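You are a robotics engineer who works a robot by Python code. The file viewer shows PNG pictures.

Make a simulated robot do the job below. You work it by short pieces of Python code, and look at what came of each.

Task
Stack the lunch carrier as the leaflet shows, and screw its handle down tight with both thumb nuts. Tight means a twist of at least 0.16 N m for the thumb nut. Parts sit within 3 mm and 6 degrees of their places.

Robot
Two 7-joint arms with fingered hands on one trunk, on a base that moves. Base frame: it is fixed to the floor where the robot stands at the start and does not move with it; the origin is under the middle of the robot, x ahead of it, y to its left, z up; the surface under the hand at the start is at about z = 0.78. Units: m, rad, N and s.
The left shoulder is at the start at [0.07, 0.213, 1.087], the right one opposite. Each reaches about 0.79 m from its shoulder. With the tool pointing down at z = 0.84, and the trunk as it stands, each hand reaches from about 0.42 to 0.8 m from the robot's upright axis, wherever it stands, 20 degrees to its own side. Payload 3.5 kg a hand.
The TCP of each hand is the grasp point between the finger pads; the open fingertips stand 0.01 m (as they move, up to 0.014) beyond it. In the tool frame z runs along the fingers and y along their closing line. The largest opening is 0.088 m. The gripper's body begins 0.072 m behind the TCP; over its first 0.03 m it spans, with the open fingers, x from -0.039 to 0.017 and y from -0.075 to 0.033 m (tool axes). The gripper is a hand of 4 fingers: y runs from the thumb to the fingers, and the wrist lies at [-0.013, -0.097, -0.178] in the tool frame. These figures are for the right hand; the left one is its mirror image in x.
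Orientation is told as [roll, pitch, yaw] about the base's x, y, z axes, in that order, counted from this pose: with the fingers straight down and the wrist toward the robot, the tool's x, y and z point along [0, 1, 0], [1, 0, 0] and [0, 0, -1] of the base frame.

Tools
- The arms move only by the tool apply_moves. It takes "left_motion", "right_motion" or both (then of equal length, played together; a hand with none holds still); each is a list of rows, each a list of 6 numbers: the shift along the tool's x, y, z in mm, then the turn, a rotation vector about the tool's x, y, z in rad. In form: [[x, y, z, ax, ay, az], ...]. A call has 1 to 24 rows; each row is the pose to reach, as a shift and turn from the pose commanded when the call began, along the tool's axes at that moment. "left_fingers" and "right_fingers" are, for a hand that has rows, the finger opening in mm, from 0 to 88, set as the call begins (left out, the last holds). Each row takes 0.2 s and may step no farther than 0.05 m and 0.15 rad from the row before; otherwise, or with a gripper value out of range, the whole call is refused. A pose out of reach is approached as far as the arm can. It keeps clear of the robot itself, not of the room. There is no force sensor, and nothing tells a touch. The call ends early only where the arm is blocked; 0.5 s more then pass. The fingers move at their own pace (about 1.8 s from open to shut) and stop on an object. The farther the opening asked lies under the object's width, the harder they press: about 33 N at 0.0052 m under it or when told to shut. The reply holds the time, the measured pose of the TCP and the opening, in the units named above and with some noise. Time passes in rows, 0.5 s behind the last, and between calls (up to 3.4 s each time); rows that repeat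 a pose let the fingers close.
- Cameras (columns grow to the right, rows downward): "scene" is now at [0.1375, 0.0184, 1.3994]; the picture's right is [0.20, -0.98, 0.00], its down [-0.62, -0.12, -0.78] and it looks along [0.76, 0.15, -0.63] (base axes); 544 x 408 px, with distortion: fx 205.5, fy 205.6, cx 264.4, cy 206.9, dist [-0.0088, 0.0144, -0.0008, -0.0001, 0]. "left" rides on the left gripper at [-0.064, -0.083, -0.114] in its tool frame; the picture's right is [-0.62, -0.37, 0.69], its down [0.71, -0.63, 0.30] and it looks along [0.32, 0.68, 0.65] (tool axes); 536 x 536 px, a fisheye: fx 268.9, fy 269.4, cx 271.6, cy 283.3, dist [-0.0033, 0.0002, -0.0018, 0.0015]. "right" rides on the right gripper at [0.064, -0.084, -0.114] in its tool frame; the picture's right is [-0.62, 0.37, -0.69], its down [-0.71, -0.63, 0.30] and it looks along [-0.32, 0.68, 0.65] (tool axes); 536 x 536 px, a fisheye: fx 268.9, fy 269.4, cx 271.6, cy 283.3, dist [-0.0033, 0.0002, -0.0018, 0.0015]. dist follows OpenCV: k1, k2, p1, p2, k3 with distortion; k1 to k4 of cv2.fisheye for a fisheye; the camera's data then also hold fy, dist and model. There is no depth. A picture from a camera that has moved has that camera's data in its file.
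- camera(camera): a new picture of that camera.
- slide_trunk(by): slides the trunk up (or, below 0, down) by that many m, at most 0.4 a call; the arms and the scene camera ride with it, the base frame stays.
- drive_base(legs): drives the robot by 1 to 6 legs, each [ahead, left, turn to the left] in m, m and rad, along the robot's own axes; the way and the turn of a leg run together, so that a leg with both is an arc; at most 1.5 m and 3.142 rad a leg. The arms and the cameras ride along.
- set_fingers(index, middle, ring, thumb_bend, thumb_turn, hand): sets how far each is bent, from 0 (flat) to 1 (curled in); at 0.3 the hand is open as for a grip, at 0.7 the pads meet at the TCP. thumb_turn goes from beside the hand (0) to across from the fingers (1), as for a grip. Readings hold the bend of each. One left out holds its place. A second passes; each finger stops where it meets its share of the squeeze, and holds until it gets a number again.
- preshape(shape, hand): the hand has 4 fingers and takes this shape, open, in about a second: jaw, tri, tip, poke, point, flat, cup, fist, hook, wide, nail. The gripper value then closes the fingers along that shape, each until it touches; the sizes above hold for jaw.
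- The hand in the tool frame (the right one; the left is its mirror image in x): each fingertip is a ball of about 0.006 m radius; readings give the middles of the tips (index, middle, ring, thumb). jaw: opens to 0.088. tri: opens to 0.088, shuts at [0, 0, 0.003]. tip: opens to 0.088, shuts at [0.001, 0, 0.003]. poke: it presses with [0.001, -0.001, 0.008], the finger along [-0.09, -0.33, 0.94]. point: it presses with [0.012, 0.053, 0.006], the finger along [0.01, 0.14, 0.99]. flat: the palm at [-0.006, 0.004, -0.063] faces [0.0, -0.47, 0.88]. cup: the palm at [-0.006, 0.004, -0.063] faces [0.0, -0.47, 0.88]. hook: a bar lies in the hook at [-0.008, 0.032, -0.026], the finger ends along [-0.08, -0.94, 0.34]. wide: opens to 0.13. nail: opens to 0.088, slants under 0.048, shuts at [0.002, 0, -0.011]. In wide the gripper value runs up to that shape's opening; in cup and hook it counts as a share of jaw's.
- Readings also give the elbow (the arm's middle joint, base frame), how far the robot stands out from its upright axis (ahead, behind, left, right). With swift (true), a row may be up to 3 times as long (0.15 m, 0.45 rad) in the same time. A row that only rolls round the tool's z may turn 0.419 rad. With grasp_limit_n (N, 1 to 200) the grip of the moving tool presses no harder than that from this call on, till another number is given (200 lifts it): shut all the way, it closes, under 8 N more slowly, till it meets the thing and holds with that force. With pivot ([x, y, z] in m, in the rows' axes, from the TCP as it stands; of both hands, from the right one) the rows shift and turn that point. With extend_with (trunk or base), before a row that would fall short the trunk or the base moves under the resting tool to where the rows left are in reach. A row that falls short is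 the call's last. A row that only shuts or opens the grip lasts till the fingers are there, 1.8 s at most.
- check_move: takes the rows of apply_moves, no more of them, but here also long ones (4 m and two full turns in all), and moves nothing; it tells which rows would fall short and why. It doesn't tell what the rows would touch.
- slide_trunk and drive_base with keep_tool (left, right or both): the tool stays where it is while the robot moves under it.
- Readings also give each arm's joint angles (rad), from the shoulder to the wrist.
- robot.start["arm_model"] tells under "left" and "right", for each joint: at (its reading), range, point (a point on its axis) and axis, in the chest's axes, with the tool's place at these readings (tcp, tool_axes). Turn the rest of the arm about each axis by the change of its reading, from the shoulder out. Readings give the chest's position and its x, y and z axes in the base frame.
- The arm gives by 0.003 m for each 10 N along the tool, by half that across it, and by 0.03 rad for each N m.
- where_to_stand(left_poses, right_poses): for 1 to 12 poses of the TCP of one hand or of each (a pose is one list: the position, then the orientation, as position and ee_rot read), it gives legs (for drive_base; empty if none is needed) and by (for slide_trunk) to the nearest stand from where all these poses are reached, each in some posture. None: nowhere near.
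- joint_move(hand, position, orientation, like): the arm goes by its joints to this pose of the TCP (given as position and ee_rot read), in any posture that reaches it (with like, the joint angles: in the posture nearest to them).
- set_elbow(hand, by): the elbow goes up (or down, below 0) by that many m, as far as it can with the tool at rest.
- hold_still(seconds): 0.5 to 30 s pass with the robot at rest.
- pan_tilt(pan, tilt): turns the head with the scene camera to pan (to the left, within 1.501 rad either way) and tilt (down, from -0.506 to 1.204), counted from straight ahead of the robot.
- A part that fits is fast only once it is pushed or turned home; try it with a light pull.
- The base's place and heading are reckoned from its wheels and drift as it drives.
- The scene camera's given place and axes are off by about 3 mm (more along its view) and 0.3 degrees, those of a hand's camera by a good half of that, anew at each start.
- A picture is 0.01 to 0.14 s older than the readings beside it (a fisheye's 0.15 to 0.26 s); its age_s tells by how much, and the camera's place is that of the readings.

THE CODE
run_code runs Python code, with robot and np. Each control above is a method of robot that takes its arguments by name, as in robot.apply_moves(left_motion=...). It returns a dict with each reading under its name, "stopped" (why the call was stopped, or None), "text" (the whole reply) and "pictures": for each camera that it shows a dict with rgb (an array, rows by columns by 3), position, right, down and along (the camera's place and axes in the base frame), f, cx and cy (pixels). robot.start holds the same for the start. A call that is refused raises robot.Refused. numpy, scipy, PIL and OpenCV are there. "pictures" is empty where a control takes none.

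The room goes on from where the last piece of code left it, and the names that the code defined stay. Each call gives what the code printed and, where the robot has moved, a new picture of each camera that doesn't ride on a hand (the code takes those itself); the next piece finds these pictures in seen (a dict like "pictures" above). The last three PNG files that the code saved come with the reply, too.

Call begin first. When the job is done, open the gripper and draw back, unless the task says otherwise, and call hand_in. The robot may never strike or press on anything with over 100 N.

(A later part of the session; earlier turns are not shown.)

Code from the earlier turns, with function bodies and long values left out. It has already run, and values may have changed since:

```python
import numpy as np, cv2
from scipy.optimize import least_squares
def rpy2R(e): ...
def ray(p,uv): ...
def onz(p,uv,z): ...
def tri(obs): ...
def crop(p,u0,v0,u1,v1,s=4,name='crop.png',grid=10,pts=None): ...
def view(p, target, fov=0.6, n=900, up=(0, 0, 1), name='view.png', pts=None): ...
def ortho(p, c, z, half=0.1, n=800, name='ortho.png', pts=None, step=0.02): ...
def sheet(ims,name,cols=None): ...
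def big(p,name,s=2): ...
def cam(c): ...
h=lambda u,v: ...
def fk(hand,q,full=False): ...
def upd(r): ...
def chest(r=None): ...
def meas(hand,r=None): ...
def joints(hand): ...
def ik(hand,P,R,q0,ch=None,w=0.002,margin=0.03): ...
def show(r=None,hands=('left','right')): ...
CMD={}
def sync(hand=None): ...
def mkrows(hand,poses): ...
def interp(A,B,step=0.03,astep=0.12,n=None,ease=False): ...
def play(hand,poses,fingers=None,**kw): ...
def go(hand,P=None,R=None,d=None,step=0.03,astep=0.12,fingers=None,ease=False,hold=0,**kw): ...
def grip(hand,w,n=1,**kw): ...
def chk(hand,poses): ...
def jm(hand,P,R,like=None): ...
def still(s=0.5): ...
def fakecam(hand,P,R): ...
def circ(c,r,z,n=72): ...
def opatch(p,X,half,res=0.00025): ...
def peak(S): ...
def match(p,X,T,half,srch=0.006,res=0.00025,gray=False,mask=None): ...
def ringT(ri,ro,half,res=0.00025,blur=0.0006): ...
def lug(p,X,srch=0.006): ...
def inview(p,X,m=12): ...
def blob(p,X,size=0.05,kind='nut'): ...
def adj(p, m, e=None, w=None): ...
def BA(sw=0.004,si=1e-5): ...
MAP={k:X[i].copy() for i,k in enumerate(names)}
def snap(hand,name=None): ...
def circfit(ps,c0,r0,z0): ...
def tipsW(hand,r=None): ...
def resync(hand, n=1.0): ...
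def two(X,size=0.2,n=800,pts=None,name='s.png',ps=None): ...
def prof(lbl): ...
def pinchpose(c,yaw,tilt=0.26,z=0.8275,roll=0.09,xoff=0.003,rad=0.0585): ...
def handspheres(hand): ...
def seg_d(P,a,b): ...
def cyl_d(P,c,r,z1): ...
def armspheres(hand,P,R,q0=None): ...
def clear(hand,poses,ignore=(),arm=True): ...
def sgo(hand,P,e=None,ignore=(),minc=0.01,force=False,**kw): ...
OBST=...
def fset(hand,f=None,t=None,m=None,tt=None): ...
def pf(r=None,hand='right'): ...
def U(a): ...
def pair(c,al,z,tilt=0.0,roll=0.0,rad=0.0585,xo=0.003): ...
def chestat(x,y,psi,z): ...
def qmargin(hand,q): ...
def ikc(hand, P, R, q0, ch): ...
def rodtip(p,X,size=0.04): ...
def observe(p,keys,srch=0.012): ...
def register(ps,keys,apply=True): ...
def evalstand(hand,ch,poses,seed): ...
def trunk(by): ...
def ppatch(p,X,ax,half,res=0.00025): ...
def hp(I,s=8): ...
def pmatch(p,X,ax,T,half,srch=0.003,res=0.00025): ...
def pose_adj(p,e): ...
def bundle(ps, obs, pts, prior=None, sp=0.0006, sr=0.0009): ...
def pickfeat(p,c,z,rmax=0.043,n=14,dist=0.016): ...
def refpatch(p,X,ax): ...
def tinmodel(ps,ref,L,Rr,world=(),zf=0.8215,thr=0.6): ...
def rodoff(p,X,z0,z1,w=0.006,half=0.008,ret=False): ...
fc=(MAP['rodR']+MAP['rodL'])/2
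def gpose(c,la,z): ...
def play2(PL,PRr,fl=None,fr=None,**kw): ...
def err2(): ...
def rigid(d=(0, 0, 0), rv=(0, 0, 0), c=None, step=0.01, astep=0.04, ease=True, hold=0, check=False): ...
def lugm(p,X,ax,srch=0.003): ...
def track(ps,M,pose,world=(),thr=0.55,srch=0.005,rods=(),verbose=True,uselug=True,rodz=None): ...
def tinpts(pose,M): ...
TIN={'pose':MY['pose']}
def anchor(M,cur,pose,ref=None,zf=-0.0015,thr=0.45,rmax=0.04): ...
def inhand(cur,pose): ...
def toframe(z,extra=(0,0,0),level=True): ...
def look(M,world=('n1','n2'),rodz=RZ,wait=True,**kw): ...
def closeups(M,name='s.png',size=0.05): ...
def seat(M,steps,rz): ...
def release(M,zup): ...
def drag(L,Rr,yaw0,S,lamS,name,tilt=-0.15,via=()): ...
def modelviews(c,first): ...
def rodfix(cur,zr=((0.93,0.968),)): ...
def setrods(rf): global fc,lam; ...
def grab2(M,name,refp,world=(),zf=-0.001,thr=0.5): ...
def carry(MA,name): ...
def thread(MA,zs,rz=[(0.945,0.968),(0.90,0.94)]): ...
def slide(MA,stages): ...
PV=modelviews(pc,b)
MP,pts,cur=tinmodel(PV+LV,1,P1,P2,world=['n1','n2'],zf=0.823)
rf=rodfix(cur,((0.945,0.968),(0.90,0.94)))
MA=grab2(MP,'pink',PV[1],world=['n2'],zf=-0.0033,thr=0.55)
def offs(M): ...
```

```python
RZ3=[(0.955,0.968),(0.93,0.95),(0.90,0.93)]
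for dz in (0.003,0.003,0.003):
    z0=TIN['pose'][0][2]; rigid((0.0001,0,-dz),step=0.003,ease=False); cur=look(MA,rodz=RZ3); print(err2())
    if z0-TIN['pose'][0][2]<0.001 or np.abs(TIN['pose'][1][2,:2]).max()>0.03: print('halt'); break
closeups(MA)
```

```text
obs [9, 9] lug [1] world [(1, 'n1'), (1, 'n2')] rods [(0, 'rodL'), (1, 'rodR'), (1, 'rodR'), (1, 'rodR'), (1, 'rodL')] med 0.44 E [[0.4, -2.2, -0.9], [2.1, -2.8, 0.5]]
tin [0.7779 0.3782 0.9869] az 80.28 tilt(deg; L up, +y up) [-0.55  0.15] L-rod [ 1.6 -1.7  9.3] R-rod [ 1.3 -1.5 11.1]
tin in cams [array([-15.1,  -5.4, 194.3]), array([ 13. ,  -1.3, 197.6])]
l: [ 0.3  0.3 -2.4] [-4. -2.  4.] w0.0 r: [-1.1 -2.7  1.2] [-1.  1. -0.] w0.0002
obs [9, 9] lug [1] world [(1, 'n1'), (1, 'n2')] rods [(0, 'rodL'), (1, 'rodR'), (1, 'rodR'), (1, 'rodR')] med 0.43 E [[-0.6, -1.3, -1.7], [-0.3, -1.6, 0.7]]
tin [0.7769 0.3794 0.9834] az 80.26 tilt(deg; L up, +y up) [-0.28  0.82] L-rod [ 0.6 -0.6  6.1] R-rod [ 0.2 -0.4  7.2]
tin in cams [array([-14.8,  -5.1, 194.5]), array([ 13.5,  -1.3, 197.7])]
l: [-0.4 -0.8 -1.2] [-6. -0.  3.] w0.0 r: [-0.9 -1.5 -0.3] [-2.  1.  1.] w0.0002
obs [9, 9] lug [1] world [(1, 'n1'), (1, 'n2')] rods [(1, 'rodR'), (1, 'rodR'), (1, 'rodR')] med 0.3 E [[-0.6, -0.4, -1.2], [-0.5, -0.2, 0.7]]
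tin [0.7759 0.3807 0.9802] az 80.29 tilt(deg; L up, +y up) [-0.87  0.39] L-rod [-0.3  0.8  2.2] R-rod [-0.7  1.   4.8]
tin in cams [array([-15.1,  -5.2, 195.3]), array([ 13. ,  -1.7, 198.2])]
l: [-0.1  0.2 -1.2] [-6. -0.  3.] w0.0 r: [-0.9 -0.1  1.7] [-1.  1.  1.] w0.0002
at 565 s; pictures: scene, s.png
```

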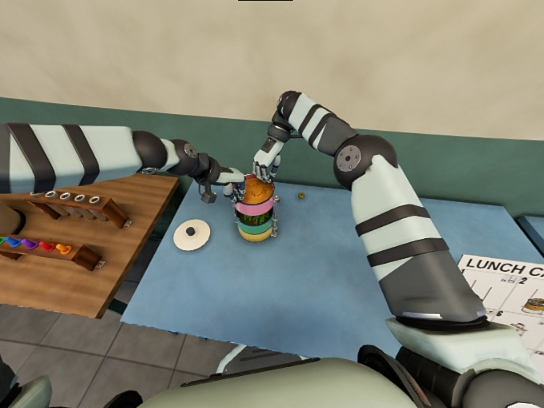

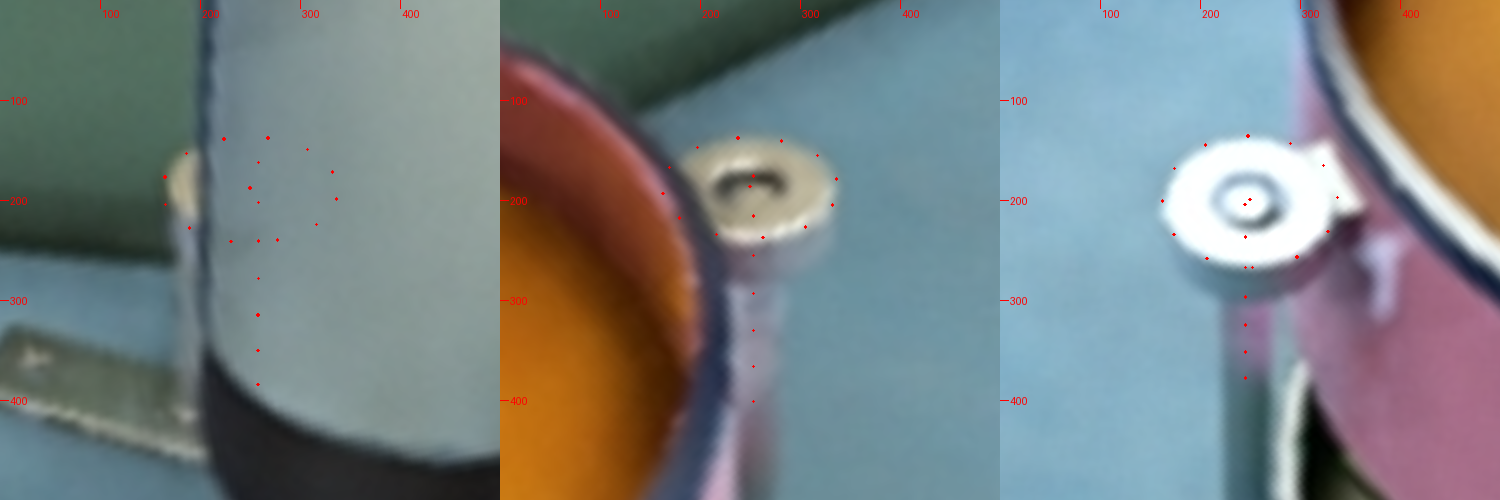

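```python
ok=slide(MA,[(0.965,[(0.90,0.94)]),(0.941,[(0.955,0.968),(0.89,0.92)])])
if ok: seat(MA,[0.005,0.003,0.003,0.002,0.002,0.002],[(0.945,0.968)])
two(TIN['pose'][0]-[0,0,0.03],size=0.28,pts=np.r_[tinpts(TIN['pose'],MP),[MAP['rodL'],MAP['rodR']]],ps=TIN['cur']);
```

```text
obs [8, 8] lug [] world [(1, 'n1'), (1, 'n2')] rods [(0, 'rodL'), (1, 'rodR')] med 0.52 E [[-0.0, -2.0, -0.7], [-0.1, 0.0, 0.4]]
tin [0.7771 0.3789 0.9662] az 80.97 tilt(deg; L up, +y up) [-0.88 -0.1 ] L-rod [  0.   -0.9 -11.8] R-rod [ 1.3 -0.9 -9.2]
tin in cams [array([-15.6,  -5. , 194.9]), array([ 12.6,  -1.3, 196.7])]
l: [ 0.2  1.2 -1.7] [-2.  4. -1.] w0.0 r: [-2.6 -0.8  1.3] [2. 1. 2.] w0.0002
obs [9, 8] lug [1] world [(1, 'n1')] rods [(0, 'rodR'), (0, 'rodL'), (1, 'rodR'), (1, 'rodR')] med 0.32 E [[-1.9, -0.8, -0.6], [-1.8, -0.8, 0.3]]
tin [0.7754 0.3801 0.9406] az 79.64 tilt(deg; L up, +y up) [-0.16 -1.22] L-rod [ -0.1   0.  -36.5] R-rod [ -2.1   0.5 -35.7]
tin in cams [array([-15.9,  -5.8, 194.4]), array([ 12.1,  -0.6, 199. ])]
l: [-0.3  1.1 -1.9] [ 0. -2. -1.] w0.0 r: [-1.8 -0.9  2.4] [ 5.  4. -0.] w0.0002
z 0.9368 sank 3.8 of 5.0 tilt [ 0.24 -0.38] xy [-0.5 -0.2] l: [ 0.1  0.5 -1.3] [ 1. -0.  1.] w0.0 r: [-0.6 -0.8  1.5] [ 5.  4. -0.] w0.0002
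z 0.9326 sank 4.2 of 3.0 tilt [ 0.41 -0.22] xy [-0.3 -0.2] l: [-0.   0.4 -1.1] [2. 1. 1.] w0.0 r: [-0.7 -1.2 -0.1] [ 5.  4. -0.] w0.0002
z 0.9297 sank 2.9 of 3.0 tilt [ 0.57 -0.18] xy [-0.7  0. ] l: [-0.7 -0.6 -1. ] [ 1. -0.  1.] w0.0 r: [-0.5 -1.   1.9] [ 5.  4. -0.] w0.0002
z 0.9289 sank 0.9 of 2.0 tilt [ 0.54 -0.12] xy [-0.3  0. ] l: [-0.8 -0.5  0.8] [ 1. -2. -0.] w0.0 r: [-2.5 -1.1  2.7] [ 4.  2. -3.] w0.0002
z 0.9290 sank -0.1 of 2.0 tilt [ 0.23 -0.13] xy [-0.4 -0.5] l: [-0.7 -0.6  2.6] [ 0. -5. -0.] w0.0 r: [-2.6 -1.2  4.4] [ 5.  2. -1.] w0.0002
at 572 s; pictures: scene, s.png
```

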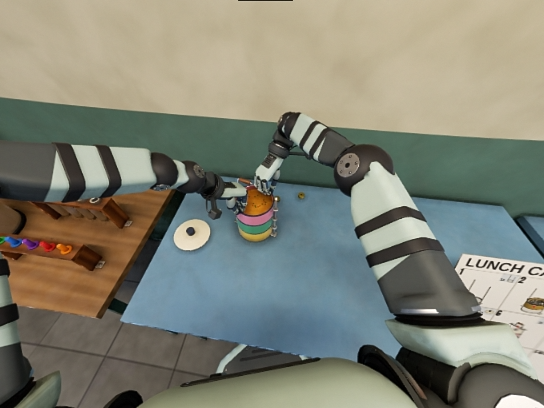

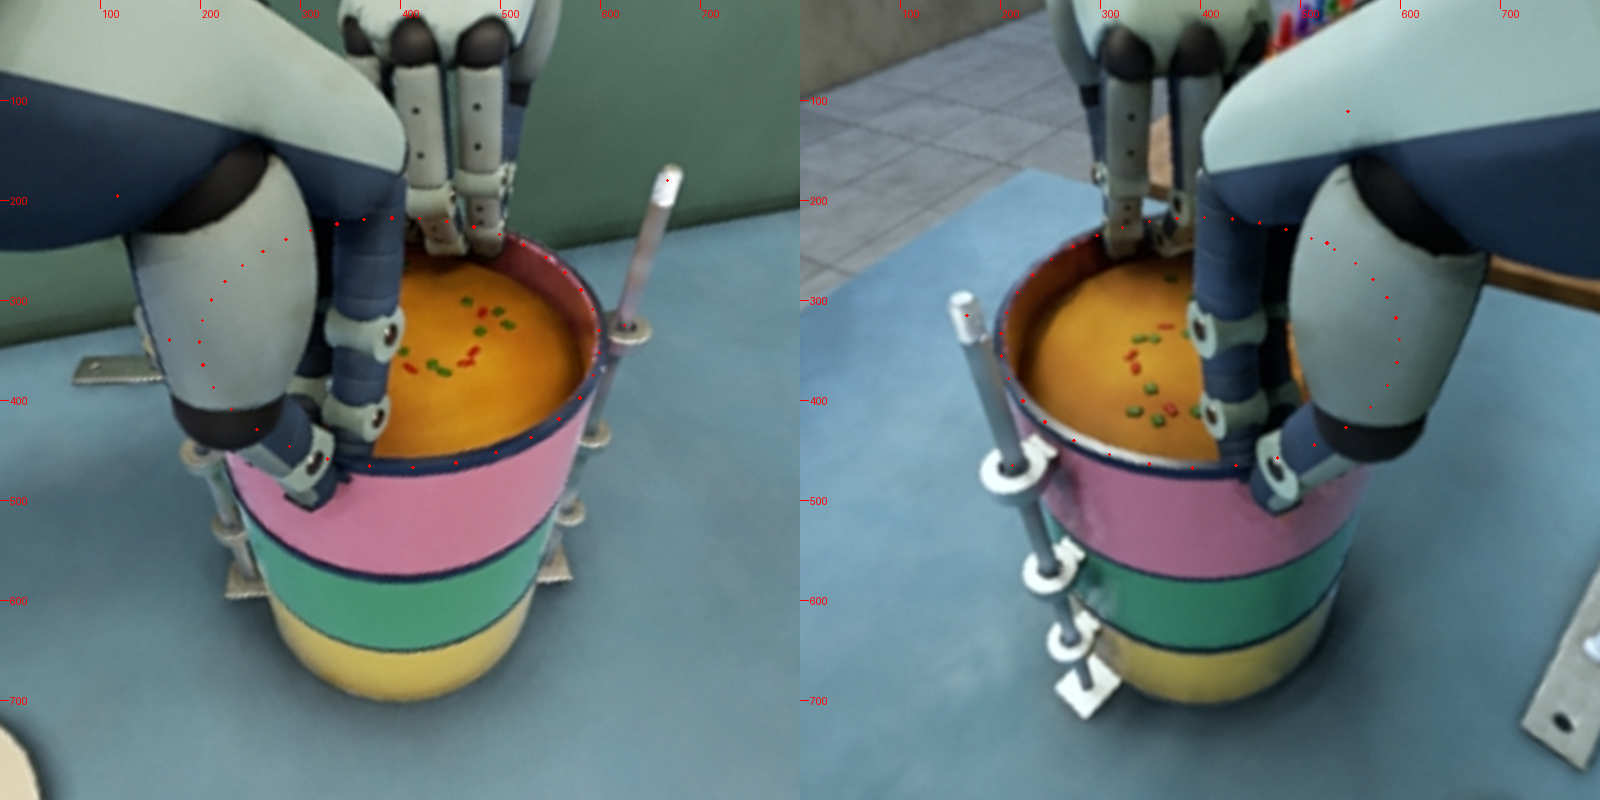

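```python
keep=TIN['pose']; rigid((0,0,0.0025),ease=False); TIN['pose']=keep
release(MP,1.03)
OBST.pop('pink'); OBST['stack']=('cyl',fc,0.063,0.938)
sgo('right',(0.82,0.17,1.03),(0,0,1.7))
grip('left',60,1)
DV=[]
for P,e in [((0.70,0.56,1.02),(0,0,-0.1)),((0.76,0.66,0.92),(0,0,0.0)),((0.68,0.66,0.90),(0,-0.2,0.2))]:
    sgo('left',P,e,minc=0.02); still(); DV.append(snap('left'))
lc=np.array([0.698,0.592,0.80])
sheet([view(p,lc,fov=0.16/np.linalg.norm(lc-p['position']),n=530,name=None)['im'] for p in DV],'l.png'); show()
```

```text
l: [-0.6  1.9  0.8] [ 1. -1.  3.] w0.021 r: [-1.9 -2.3  2.7] [ 5.  3. -2.] w0.0228
obs [5, 4] lug [] world [(1, 'n1')] rods [(0, 'rodR'), (1, 'rodR'), (1, 'rodR')] med 0.23 E [[0.0, -0.4, -0.1], [-0.4, -0.5, -0.1]]
tin [0.7759 0.38   0.9296] az 79.29 tilt(deg; L up, +y up) [-0.34 -0.03] L-rod [  0.8  -0.1 -47.8] R-rod [ -2.    0.5 -46.5]
left p [0.6805 0.6613 0.8977] rpy [-0.001 -0.196  0.203] w 0.0609 q [ 2.339  0.805  0.351  1.993  0.223  0.368 -0.833] elb [0.3353 0.6964 1.2534]
right p [0.8198 0.1681 1.0317] rpy [ 0.    -0.002  1.701] w 0.0228 q [ 2.365  0.902  0.866  1.576  0.864 -0.84  -1.96 ] elb [ 0.63   -0.0998  1.2557]
t 593.1 base [0.2626, 0.2179, 0.374] chest [0.2678, 0.2189, 1.1247]
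at 593 s; pictures: scene, s.png, l.png
```

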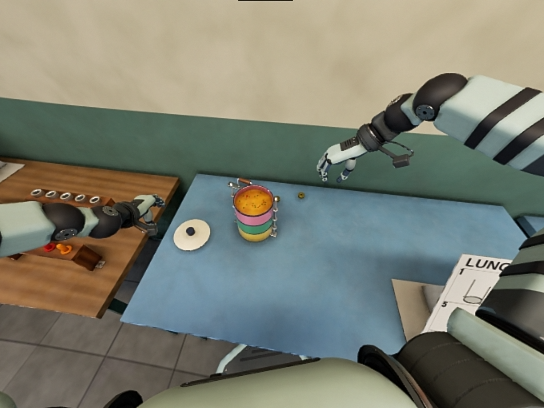

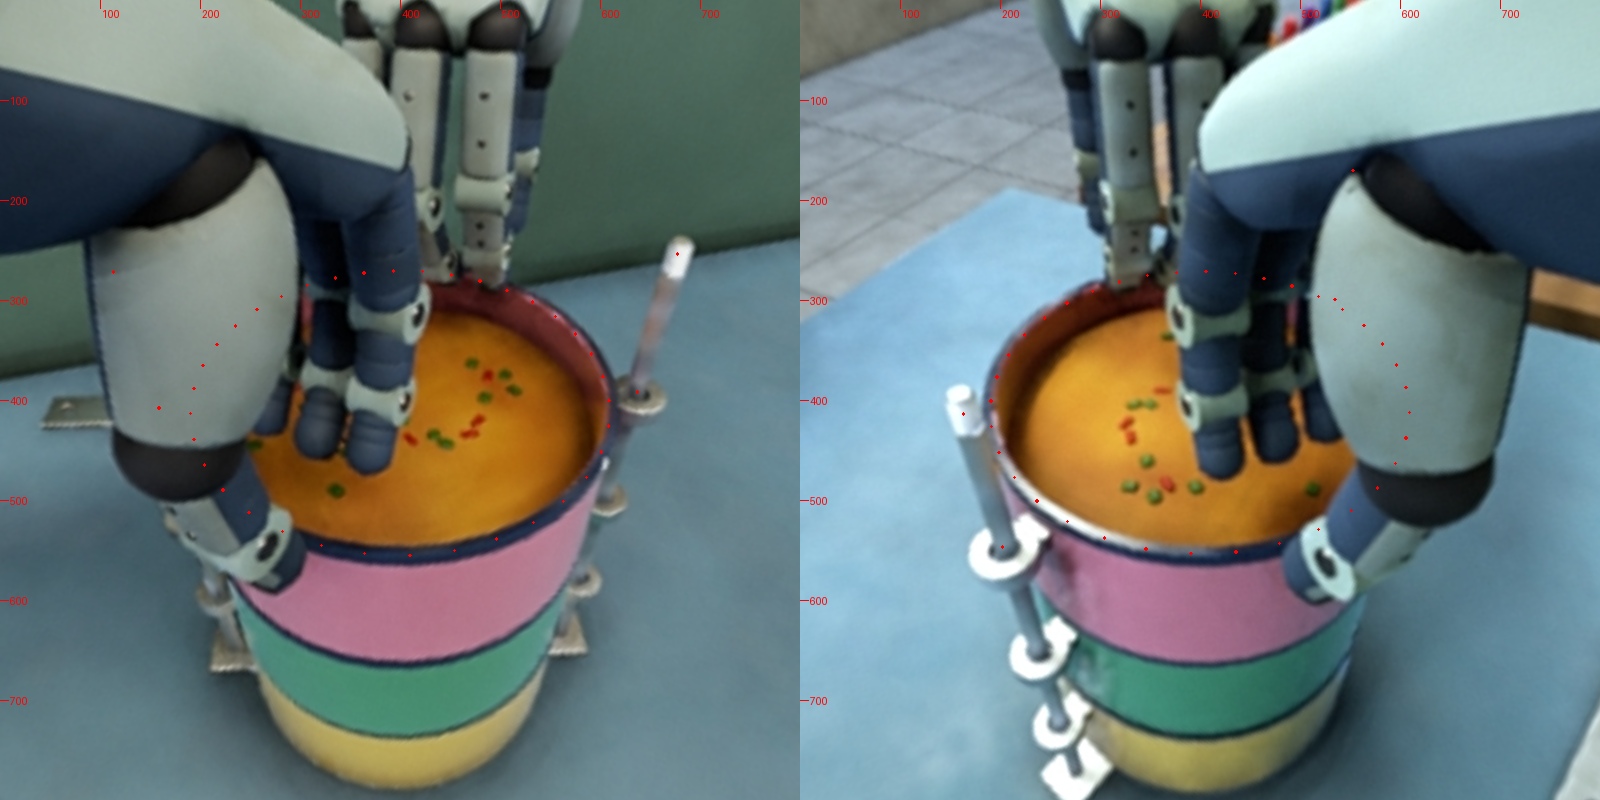

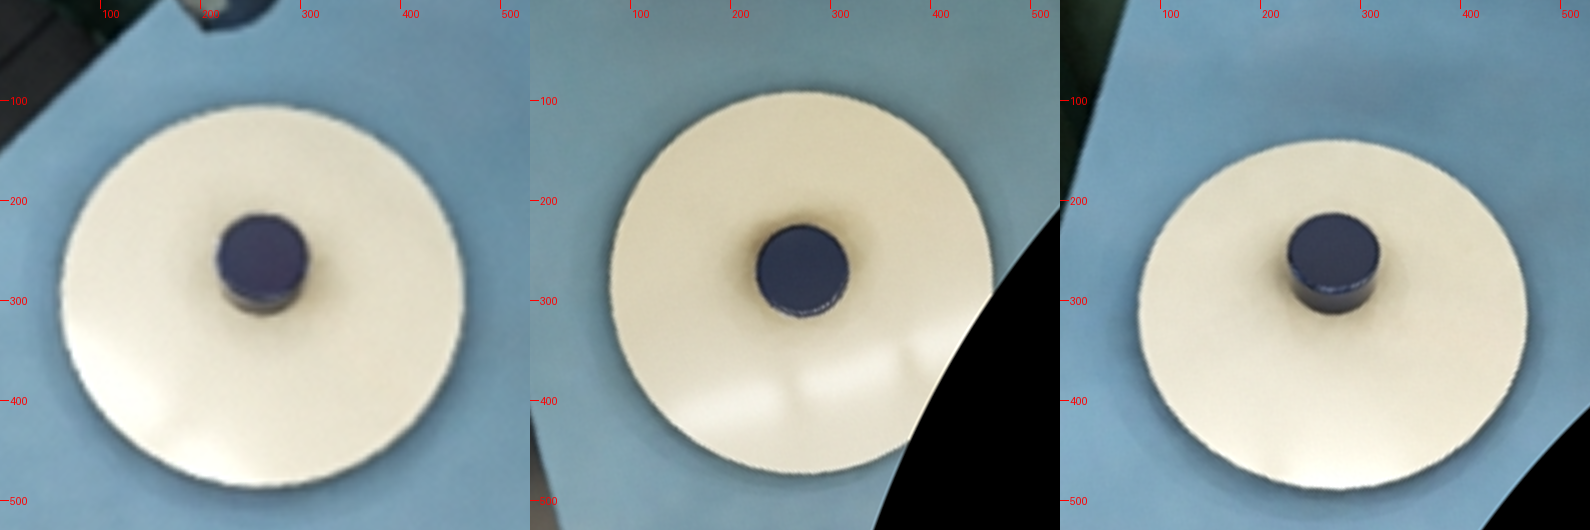

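```python
def lidedge(p,c,size=0.17,n=600):
    q=view(p,c,fov=2*np.arctan(size/2/np.linalg.norm(c-p['position'])),n=n,name=None); I=q['rgb'].astype(np.float32)
    w=((I[...,0]-I[...,2])>-8)&(I[...,0]>140)
    m,lab,st,ce=cv2.connectedComponentsWithStats(w.astype(np.uint8)); k=1+np.argmax(st[1:,4])
    cs,_=cv2.findContours((lab==k).astype(np.uint8),cv2.RETR_EXTERNAL,cv2.CHAIN_APPROX_NONE); C=max(cs,key=len)[::8,0].astype(float)
    return q,C
def fitlid(ps,c0,r0=0.061,fixr=False,tilt=False):
    E=[lidedge(p,c0) for p in ps]; D=[(q['position'],ray(q,C)) for q,C in E]
    def f(x):
        nrm=np.array([x[4],x[5],1.]); out=[]
        for o,d in D:
            t=((x[:3]-o)@nrm)/(d@nrm); out.append((np.linalg.norm(o+d*t[:,None]-x[:3],axis=1)-x[3])/0.0004)
        return np.concatenate(out+[[(x[3]-r0)/(1e-5 if fixr else 0.01)],x[4:6]/(0.05 if tilt else 1e-5)])
    s=least_squares(f,np.r_[c0,r0,0,0],loss='cauchy',x_scale=0.001); s=least_squares(f,s.x,loss='cauchy',x_scale=0.001)
    print('lid',s.x[:3],'r',s.x[3].round(4),'tilt',np.degrees(s.x[4:6]).round(2),'inl',np.mean(abs(f(s.x))<1.5).round(2)); return s.x
x=fitlid(DV,np.array([0.698,0.592,0.787])); LID=x[:3]; LR=x[3]
qs=[view(p,lc,fov=0.16/np.linalg.norm(lc-p['position']),n=530,name=None) for p in DV]
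print(tri([(qs[0],(262,255)),(qs[1],(802-530,270)),(qs[2],(1333-1060,251))]))
sheet([view(p,lc,fov=0.06/np.linalg.norm(lc-p['position']),n=530,name=None,pts=np.r_[circ(LID,0.013,0.813,24),circ(LID,0.013,0.795,24)])['im'] for p in DV],'l.png')
```

```text
lid [0.6948 0.5904 0.7901] r 0.0627 tilt [ 0. -0.] inl 0.61
(array([0.6948, 0.5901, 0.8154]), [[-0.1, 2.7], [1.5, -1.1], [-3.2, -1.8]])
at 593 s; pictures: l.png
```

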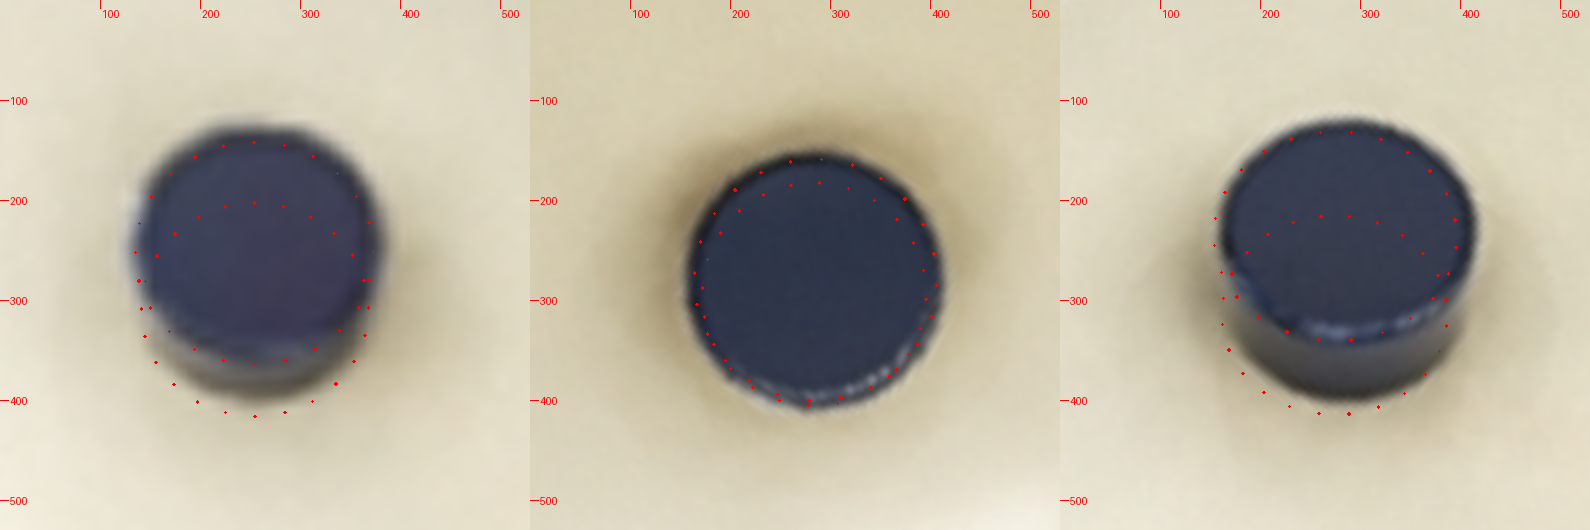

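```python
OBST['lid']=('cyl',LID,0.062,0.815)
r=upd(robot.preshape(shape='tri',hand='left')); print(r['left_fingertips'])
for w in (26,46): r=grip('left',w,3); print(w,r['left_width'],r['left_fingertips'],r['left_bend'])
Rl=rpy2R((0,0,-0.15)); Pl=np.array([LID[0],LID[1],0.8095])
sgo('left',Pl+[0,0,0.08],Rl); sgo('left',Pl+[0,0,0.025],Rl,ignore=['lid']); still(); print(err2()); show(hands=['left'])
a=snap('left'); T=tipsW('left'); print(T-LID)
view(a,lc,fov=0.8,n=800,pts=np.r_[T,circ(LID,0.013,0.8145,24),circ(LID,LR,LID[2],36)]);
```

```text
[[-0.0066, 0.0494, 0.0035], [0.0076, 0.0493, 0.0039], [0.0218, -0.0061, -0.0408], [0.0007, -0.0505, 0.0015]]
26 0.0254 [[-0.0064, 0.0186, 0.0038], [0.0061, 0.0188, 0.0034], [0.0211, -0.0049, -0.0469], [0.0007, -0.0199, 0.0018]] [0.58, 0.58, 0.95, 0.57, 1.0]
46 0.0445 [[-0.007, 0.0291, 0.0036], [0.0071, 0.029, 0.0037], [0.0211, -0.0049, -0.0469], [0.0004, -0.0289, 0.0011]] [0.49, 0.49, 0.95, 0.52, 1.0]
l: [-0.5  1.8 -1.7] [-2. -2. -1.] w0.0447 r: [-0.1 -2.1  1.6] [4. 1. 1.] w0.0228
left p [0.6943 0.5922 0.8328] rpy [-0.002 -0.002 -0.151] w 0.0447 q [ 2.105  0.593  0.429  1.827  0.145  0.12  -0.981] elb [0.4078 0.6725 1.2303]
t 602.1 base [0.2626, 0.2179, 0.374] chest [0.2681, 0.2187, 1.1243]
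[[ 0.0273 -0.0095  0.0392]
 [ 0.0293  0.0044  0.039 ]
 [-0.0022  0.0235  0.0895]
 [-0.029   0.0065  0.0415]]
at 602 s; pictures: scene, view.png
```

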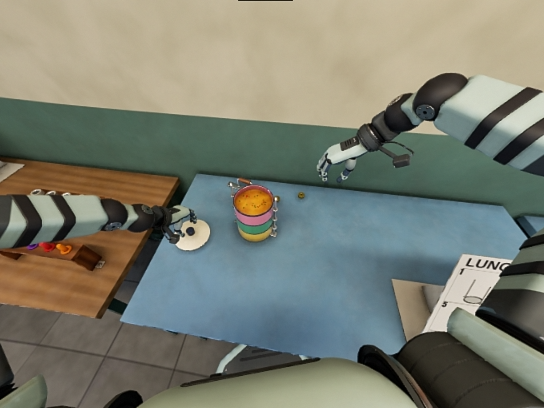

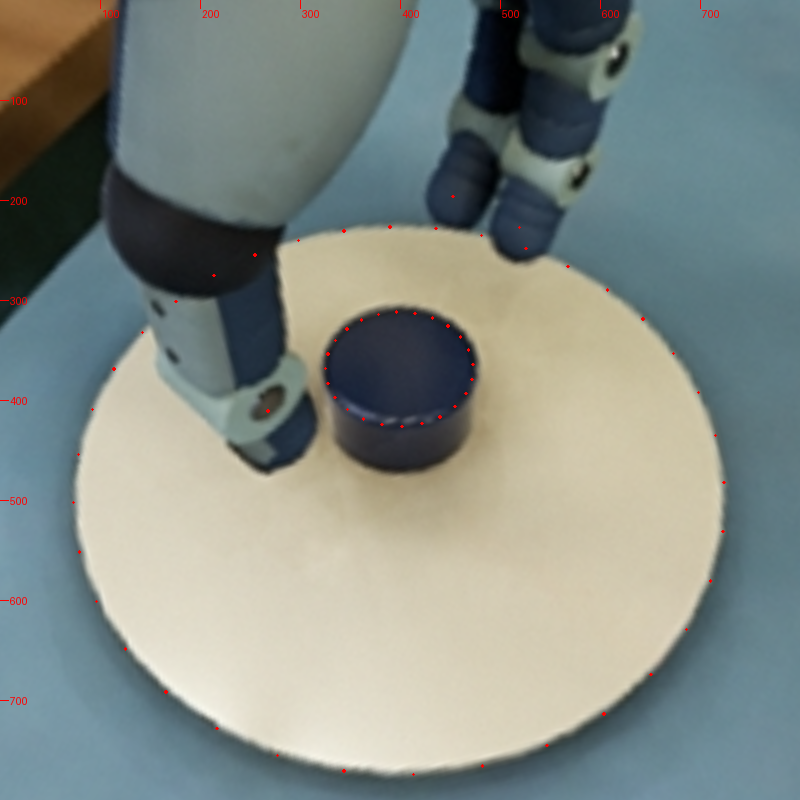

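```python
resync('left',0.7); go('left',Pl,Rl,step=0.006,hold=1); pf(hand='left')
pf(grip('left',0,4,grasp_limit_n=20),hand='left')
go('left',d=[0,0,0.015],step=0.004); pf(still(),hand='left')
a=snap('left'); x=fitlid([a],LID+[0,0,0.015],LR,fixr=True,tilt=True); print(x[:3]-meas('left')[0])
view(a,x[:3],fov=0.8,n=700,pts=np.r_[circ(x,0.013,x[2]+0.0245,24),circ(x,LR,x[2],36)]);
```

```text
603.2 0.0447 [ 0.0291  0.029  -0.0049 -0.0289  0.0036  0.0037 -0.0469  0.0011] [0.49, 0.49, 0.95, 0.52, 1.0] [0.6965, 0.5897, 0.8082] [-0.002, 0.0, -0.151]
605.2 0.0176 [ 0.0142  0.0151 -0.0056 -0.0176  0.0036  0.003  -0.0515  0.0018] [0.62, 0.62, 0.99, 0.58, 1.0] [0.6965, 0.5896, 0.8085] [-0.002, -0.002, -0.151]
606.9 0.0176 [ 0.0142  0.0151 -0.003  -0.0176  0.0036  0.003  -0.0553  0.0018] [0.62, 0.62, 1.0, 0.58, 1.0] [0.6957, 0.5892, 0.8242] [-0.002, -0.002, -0.151]
lid [0.6935 0.5914 0.8051] r 0.0627 tilt [-0.16 -1.3 ] inl 0.7
[-0.0022  0.0022 -0.0191]
at 607 s; pictures: scene, view.png
```

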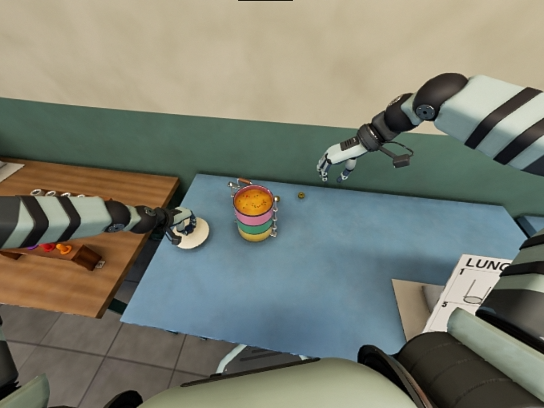

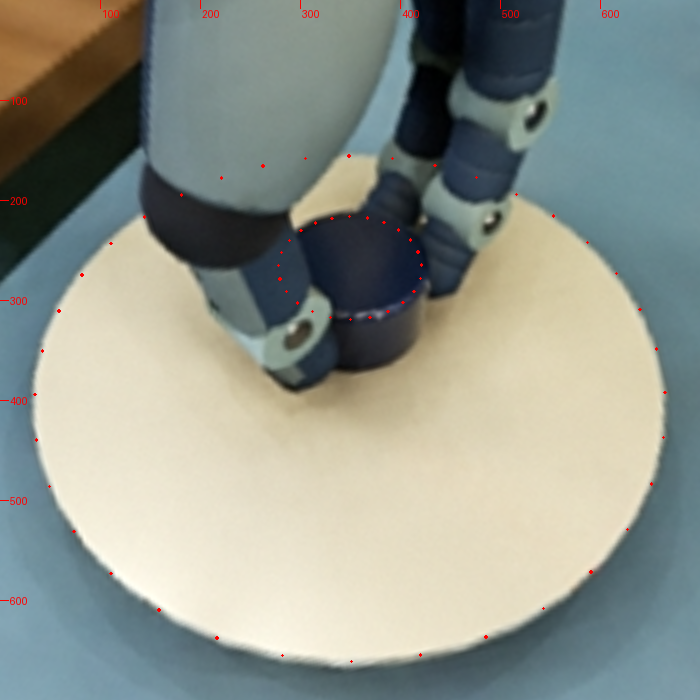

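```python
OBST.pop('lid'); lidoff=np.array([-0.0015,0.0012,-0.019])
sgo('right',(0.80,0.17,0.95),(0,-0.2,1.0),minc=0.02)
sgo('left',(CMD['left'][0][0],CMD['left'][0][1],1.03))
sgo('left',np.array([fc[0],fc[1],1.011])-lidoff); still()
a=snap('left'); b=snap('right'); x=fitlid([a,b],meas('left')[0]+lidoff,LR,fixr=True,tilt=True); print((x[:3]-fc)*1000)
d=np.r_[(fc-x[:3])[:2]*0.7,0.956-x[2]]; go('left',d=d,step=0.008,ease=True); still()
a=snap('left'); b=snap('right'); x=fitlid([a,b],meas('left')[0]+lidoff,LR,fixr=True,tilt=True); print((x[:3]-fc)*1000,err2())
rf=rodfix([a,b],((0.90,0.92),(0.84,0.865),(0.955,0.968)))
two(np.array([fc[0],fc[1],0.94]),size=0.22,pts=np.r_[circ(x,LR,x[2],36),circ(fc,0.06,0.9365,36),[MAP['rodL'],MAP['rodR']]]);
```

```text
lid [0.7778 0.3802 1.0099] r 0.0627 tilt [-1.02 -2.33] inl 0.37
[ 1.3388  0.3246 33.2101]
lid [0.7772 0.3785 0.9555] r 0.0627 tilt [-0.21 -0.9 ] inl 0.46
[  0.6924  -1.349  -21.2084] l: [ 1.7 -0.7 -2.5] [-1. -2. -1.] w0.0169 r: [-2.6 -0.6  1.2] [ 4. -1. -3.] w0.0228
rodR shift [ 0.63 -0.47] res [ 0.02  0.04 -0.26  0.29] [[0.2, 1.0], [-0.9, 0.4], [-0.9, 0.4], [-0.9, 0.4]]
rodL shift [ 1.19 -0.99] res [0.15] [[-0.8, 0.6]]
0.14338593646894143 80.18701057314966
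at 621 s; pictures: scene, s.png
```

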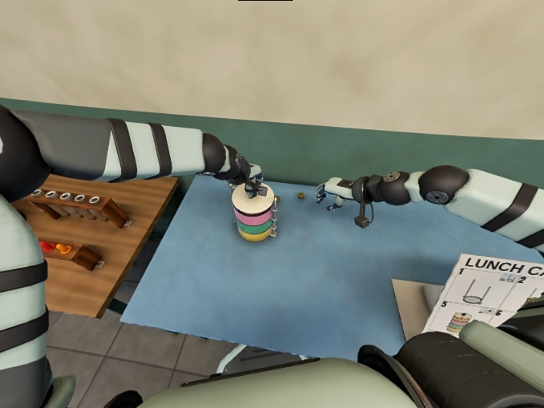

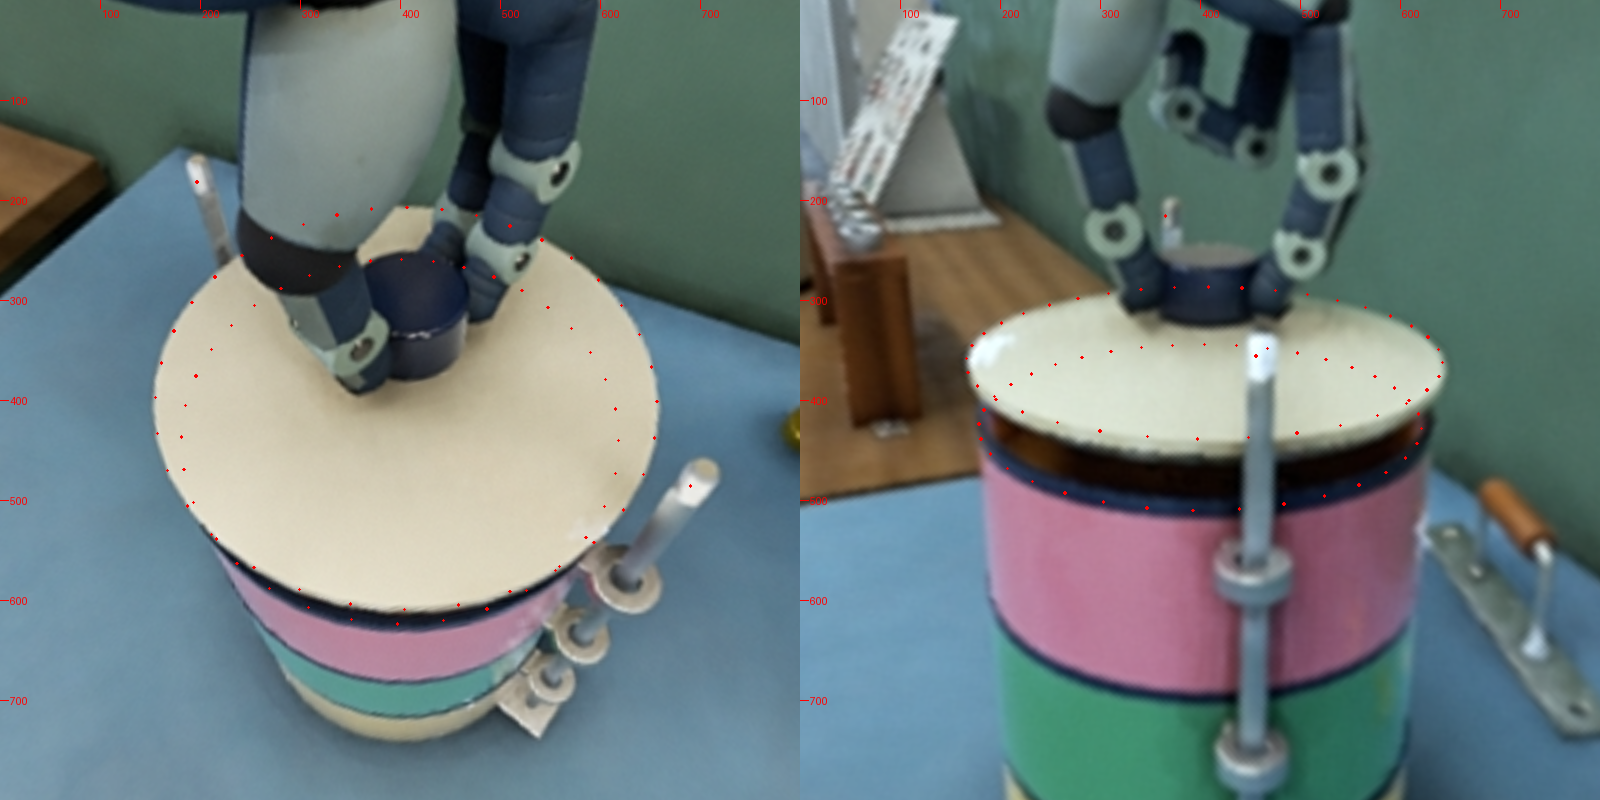

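```python
for dz in (0.009,0.004,0.003,0.002,0.002):
    z0=x[2]; go('left',d=[0,0.0001,-dz],step=0.003,hold=1)
    a=snap('left'); b=snap('right'); x=fitlid([a,b],x[:3]-[0,0,dz],LR,fixr=True,tilt=True); print('  sank %.1f of %.1f'%((z0-x[2])*1000,dz*1000),((x[:3]-fc)*1000).round(1),err2())
    if z0-x[2]<0.35*dz: break
two(np.array([fc[0],fc[1],0.94]),size=0.18,pts=np.r_[circ(x,LR,x[2],36),[MAP['rodL'],MAP['rodR']]]);
```

```text
lid [0.7697 0.3689 0.9499] r 0.0627 tilt [-0.23 -8.37] inl 0.24
  sank 5.6 of 9.0 [ -6.8 -10.9 -26.8] l: [ 0.8  0.7 -1.1] [-1.  0. -1.] w0.0169 r: [-2.5 -0.6  1.1] [ 3. -3. -0.] w0.0228
lid [0.7693 0.3668 0.9473] r 0.0627 tilt [ 5.52 -8.77] inl 0.16
  sank 2.6 of 4.0 [ -7.2 -13.1 -29.4] l: [ 0.3  0.6 -1.2] [-2.  0. -1.] w0.0169 r: [-2.5 -0.6  1.1] [ 3.  1. -3.] w0.0228
lid [0.7732 0.3758 0.9428] r 0.0627 tilt [-0.29 -4.98] inl 0.25
  sank 4.5 of 3.0 [ -3.2  -4.  -33.9] l: [ 1.3 -1.9  1.5] [-1. -5.  1.] w0.0167 r: [-2.7 -0.6  1.4] [ 4.  0. -2.] w0.0228
note: err [ 0.0014 -0.002   0.0033] 0.005
lid [0.7631 0.3715 0.9315] r 0.0627 tilt [-48.61 -31.32] inl 0.21
  sank 11.3 of 2.0 [-13.3  -8.3 -45.2] l: [ 1.4 -2.   3.3] [-3. -5. -1.] w0.0167 r: [-2.3 -0.9  0.4] [ 4.  0. -2.] w0.0228
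note: err [ 0.0026 -0.0017  0.0051] 0.008
lid [0.7705 0.3771 0.9262] r 0.0627 tilt [-1.65 -0.21] inl 0.09
  sank 5.3 of 2.0 [ -5.9  -2.7 -50.5] l: [ 2.6 -1.7  5.1] [-3. -7. -3.] w0.0175 r: [-2.5 -0.9  0.4] [ 4.  0. -2.] w0.0228
at 624 s; pictures: scene, s.png
```

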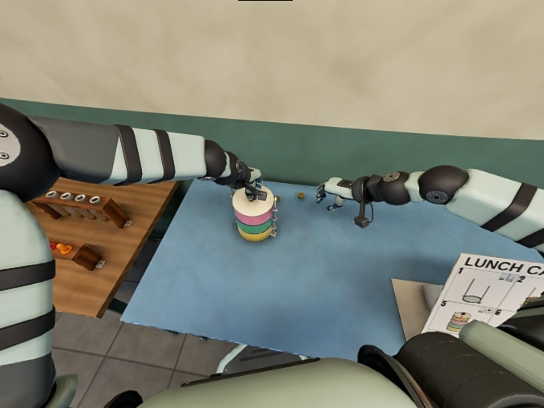

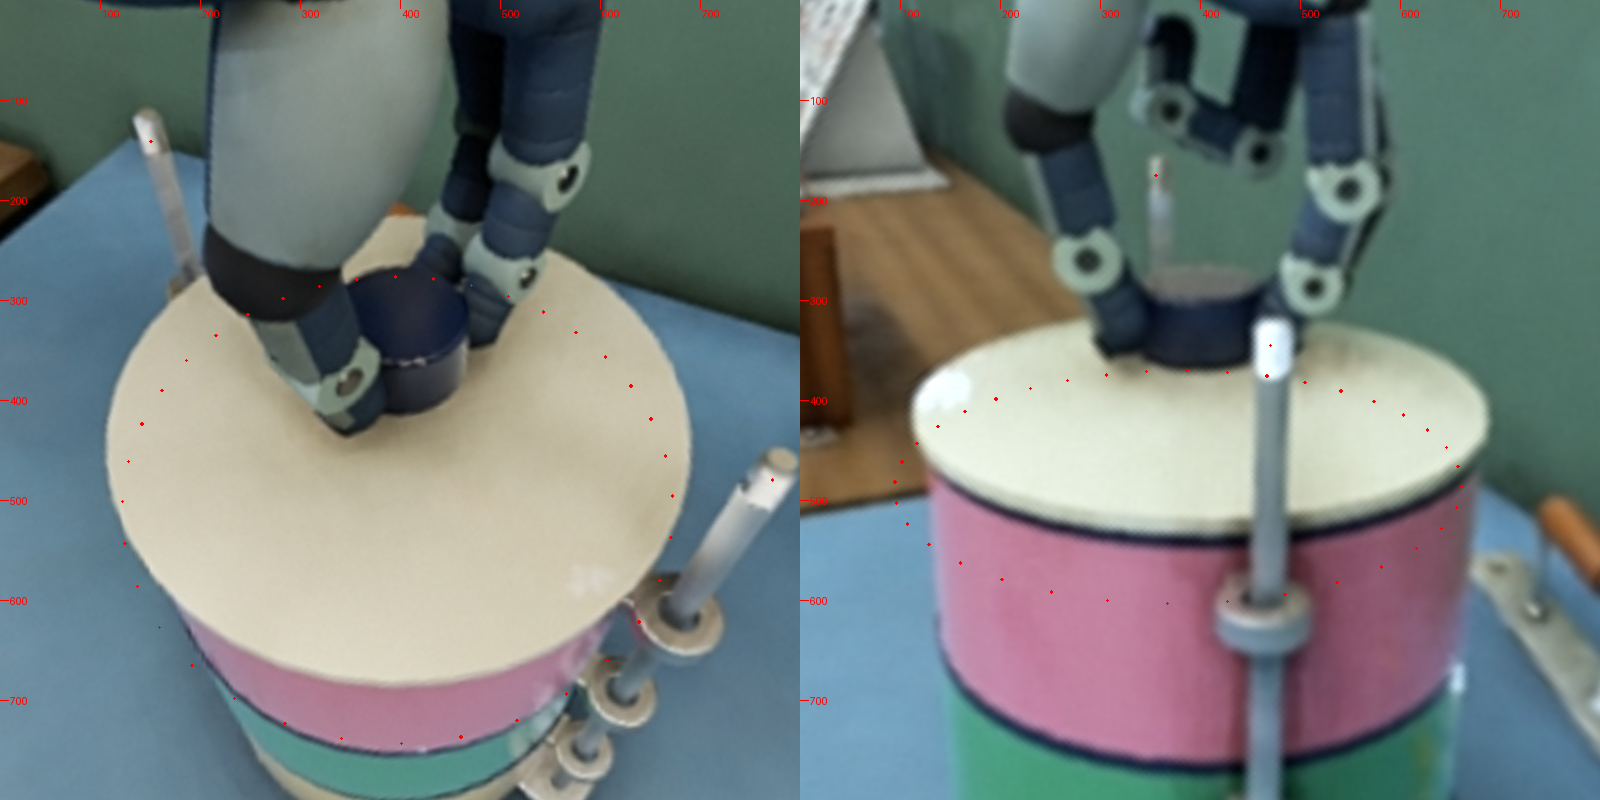

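```python
def lidedge(p,c,size=0.17,n=600):
    q=view(p,c,fov=2*np.arctan(size/2/np.linalg.norm(c-p['position'])),n=n,name=None); I=q['rgb'].astype(np.float32)
    w=((I[...,0]-I[...,2])>0)&(I[...,1]>145)&((I[...,1]-I[...,2])>2)
    m,lab,st,ce=cv2.connectedComponentsWithStats(w.astype(np.uint8)); k=1+np.argmax(st[1:,4])
    cs,_=cv2.findContours((lab==k).astype(np.uint8),cv2.RETR_EXTERNAL,cv2.CHAIN_APPROX_NONE); C=max(cs,key=len)[::8,0].astype(float)
    return q,C
go('left',d=[0,0,0.006],step=0.002,hold=1); print(err2())
pf(grip('left',46,3,grasp_limit_n=200),hand='left')
go('left',d=[0,0,0.06],step=0.01); still()
a=snap('left'); b=snap('right'); x=fitlid([a,b],np.array([fc[0],fc[1],0.942]),LR,fixr=True,tilt=True); print((x[:3]-fc)*1000)
rf=rodfix([a,b],((0.90,0.92),(0.84,0.865),(0.95,0.968)))
two(np.array([fc[0],fc[1],0.94]),size=0.18,pts=np.r_[circ(x,LR,x[2],36),circ(x,0.013,x[2]+0.0245,24),[MAP['rodL'],MAP['rodR']]]);
OBST['stack']=('cyl',fc,0.063,0.95); OBST['knob']=('cyl',fc,0.013,0.967)
```

```text
l: [ 1.9 -0.8 -0.3] [-3.  0. -3.] w0.0174 r: [-1.7 -0.6  0.5] [ 5.  2. -1.] w0.0228
627.2 0.0449 [ 0.029   0.0292 -0.0057 -0.0297  0.0041  0.0027 -0.0473  0.0019] [0.49, 0.49, 0.95, 0.5, 1.0] [0.7787, 0.3783, 0.9618] [-0.001, -0.002, -0.153]
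lid [0.7764 0.3795 0.9418] r 0.0627 tilt [-0.14 -1.03] inl 0.58
[ -0.0749  -0.2857 -34.9116]
rodR shift [-0.25  0.67] res [-0.05 -0.01 -0.06  0.04] [[0.2, 1.0], [-0.9, 0.4], [-0.9, 0.4], [-0.9, 0.4]]
rodL shift [ 0.35 -0.11] res [0.04] [[-1.0, 0.3]]
0.14313687504337932 80.15312635166349
at 629 s; pictures: scene, s.png
```

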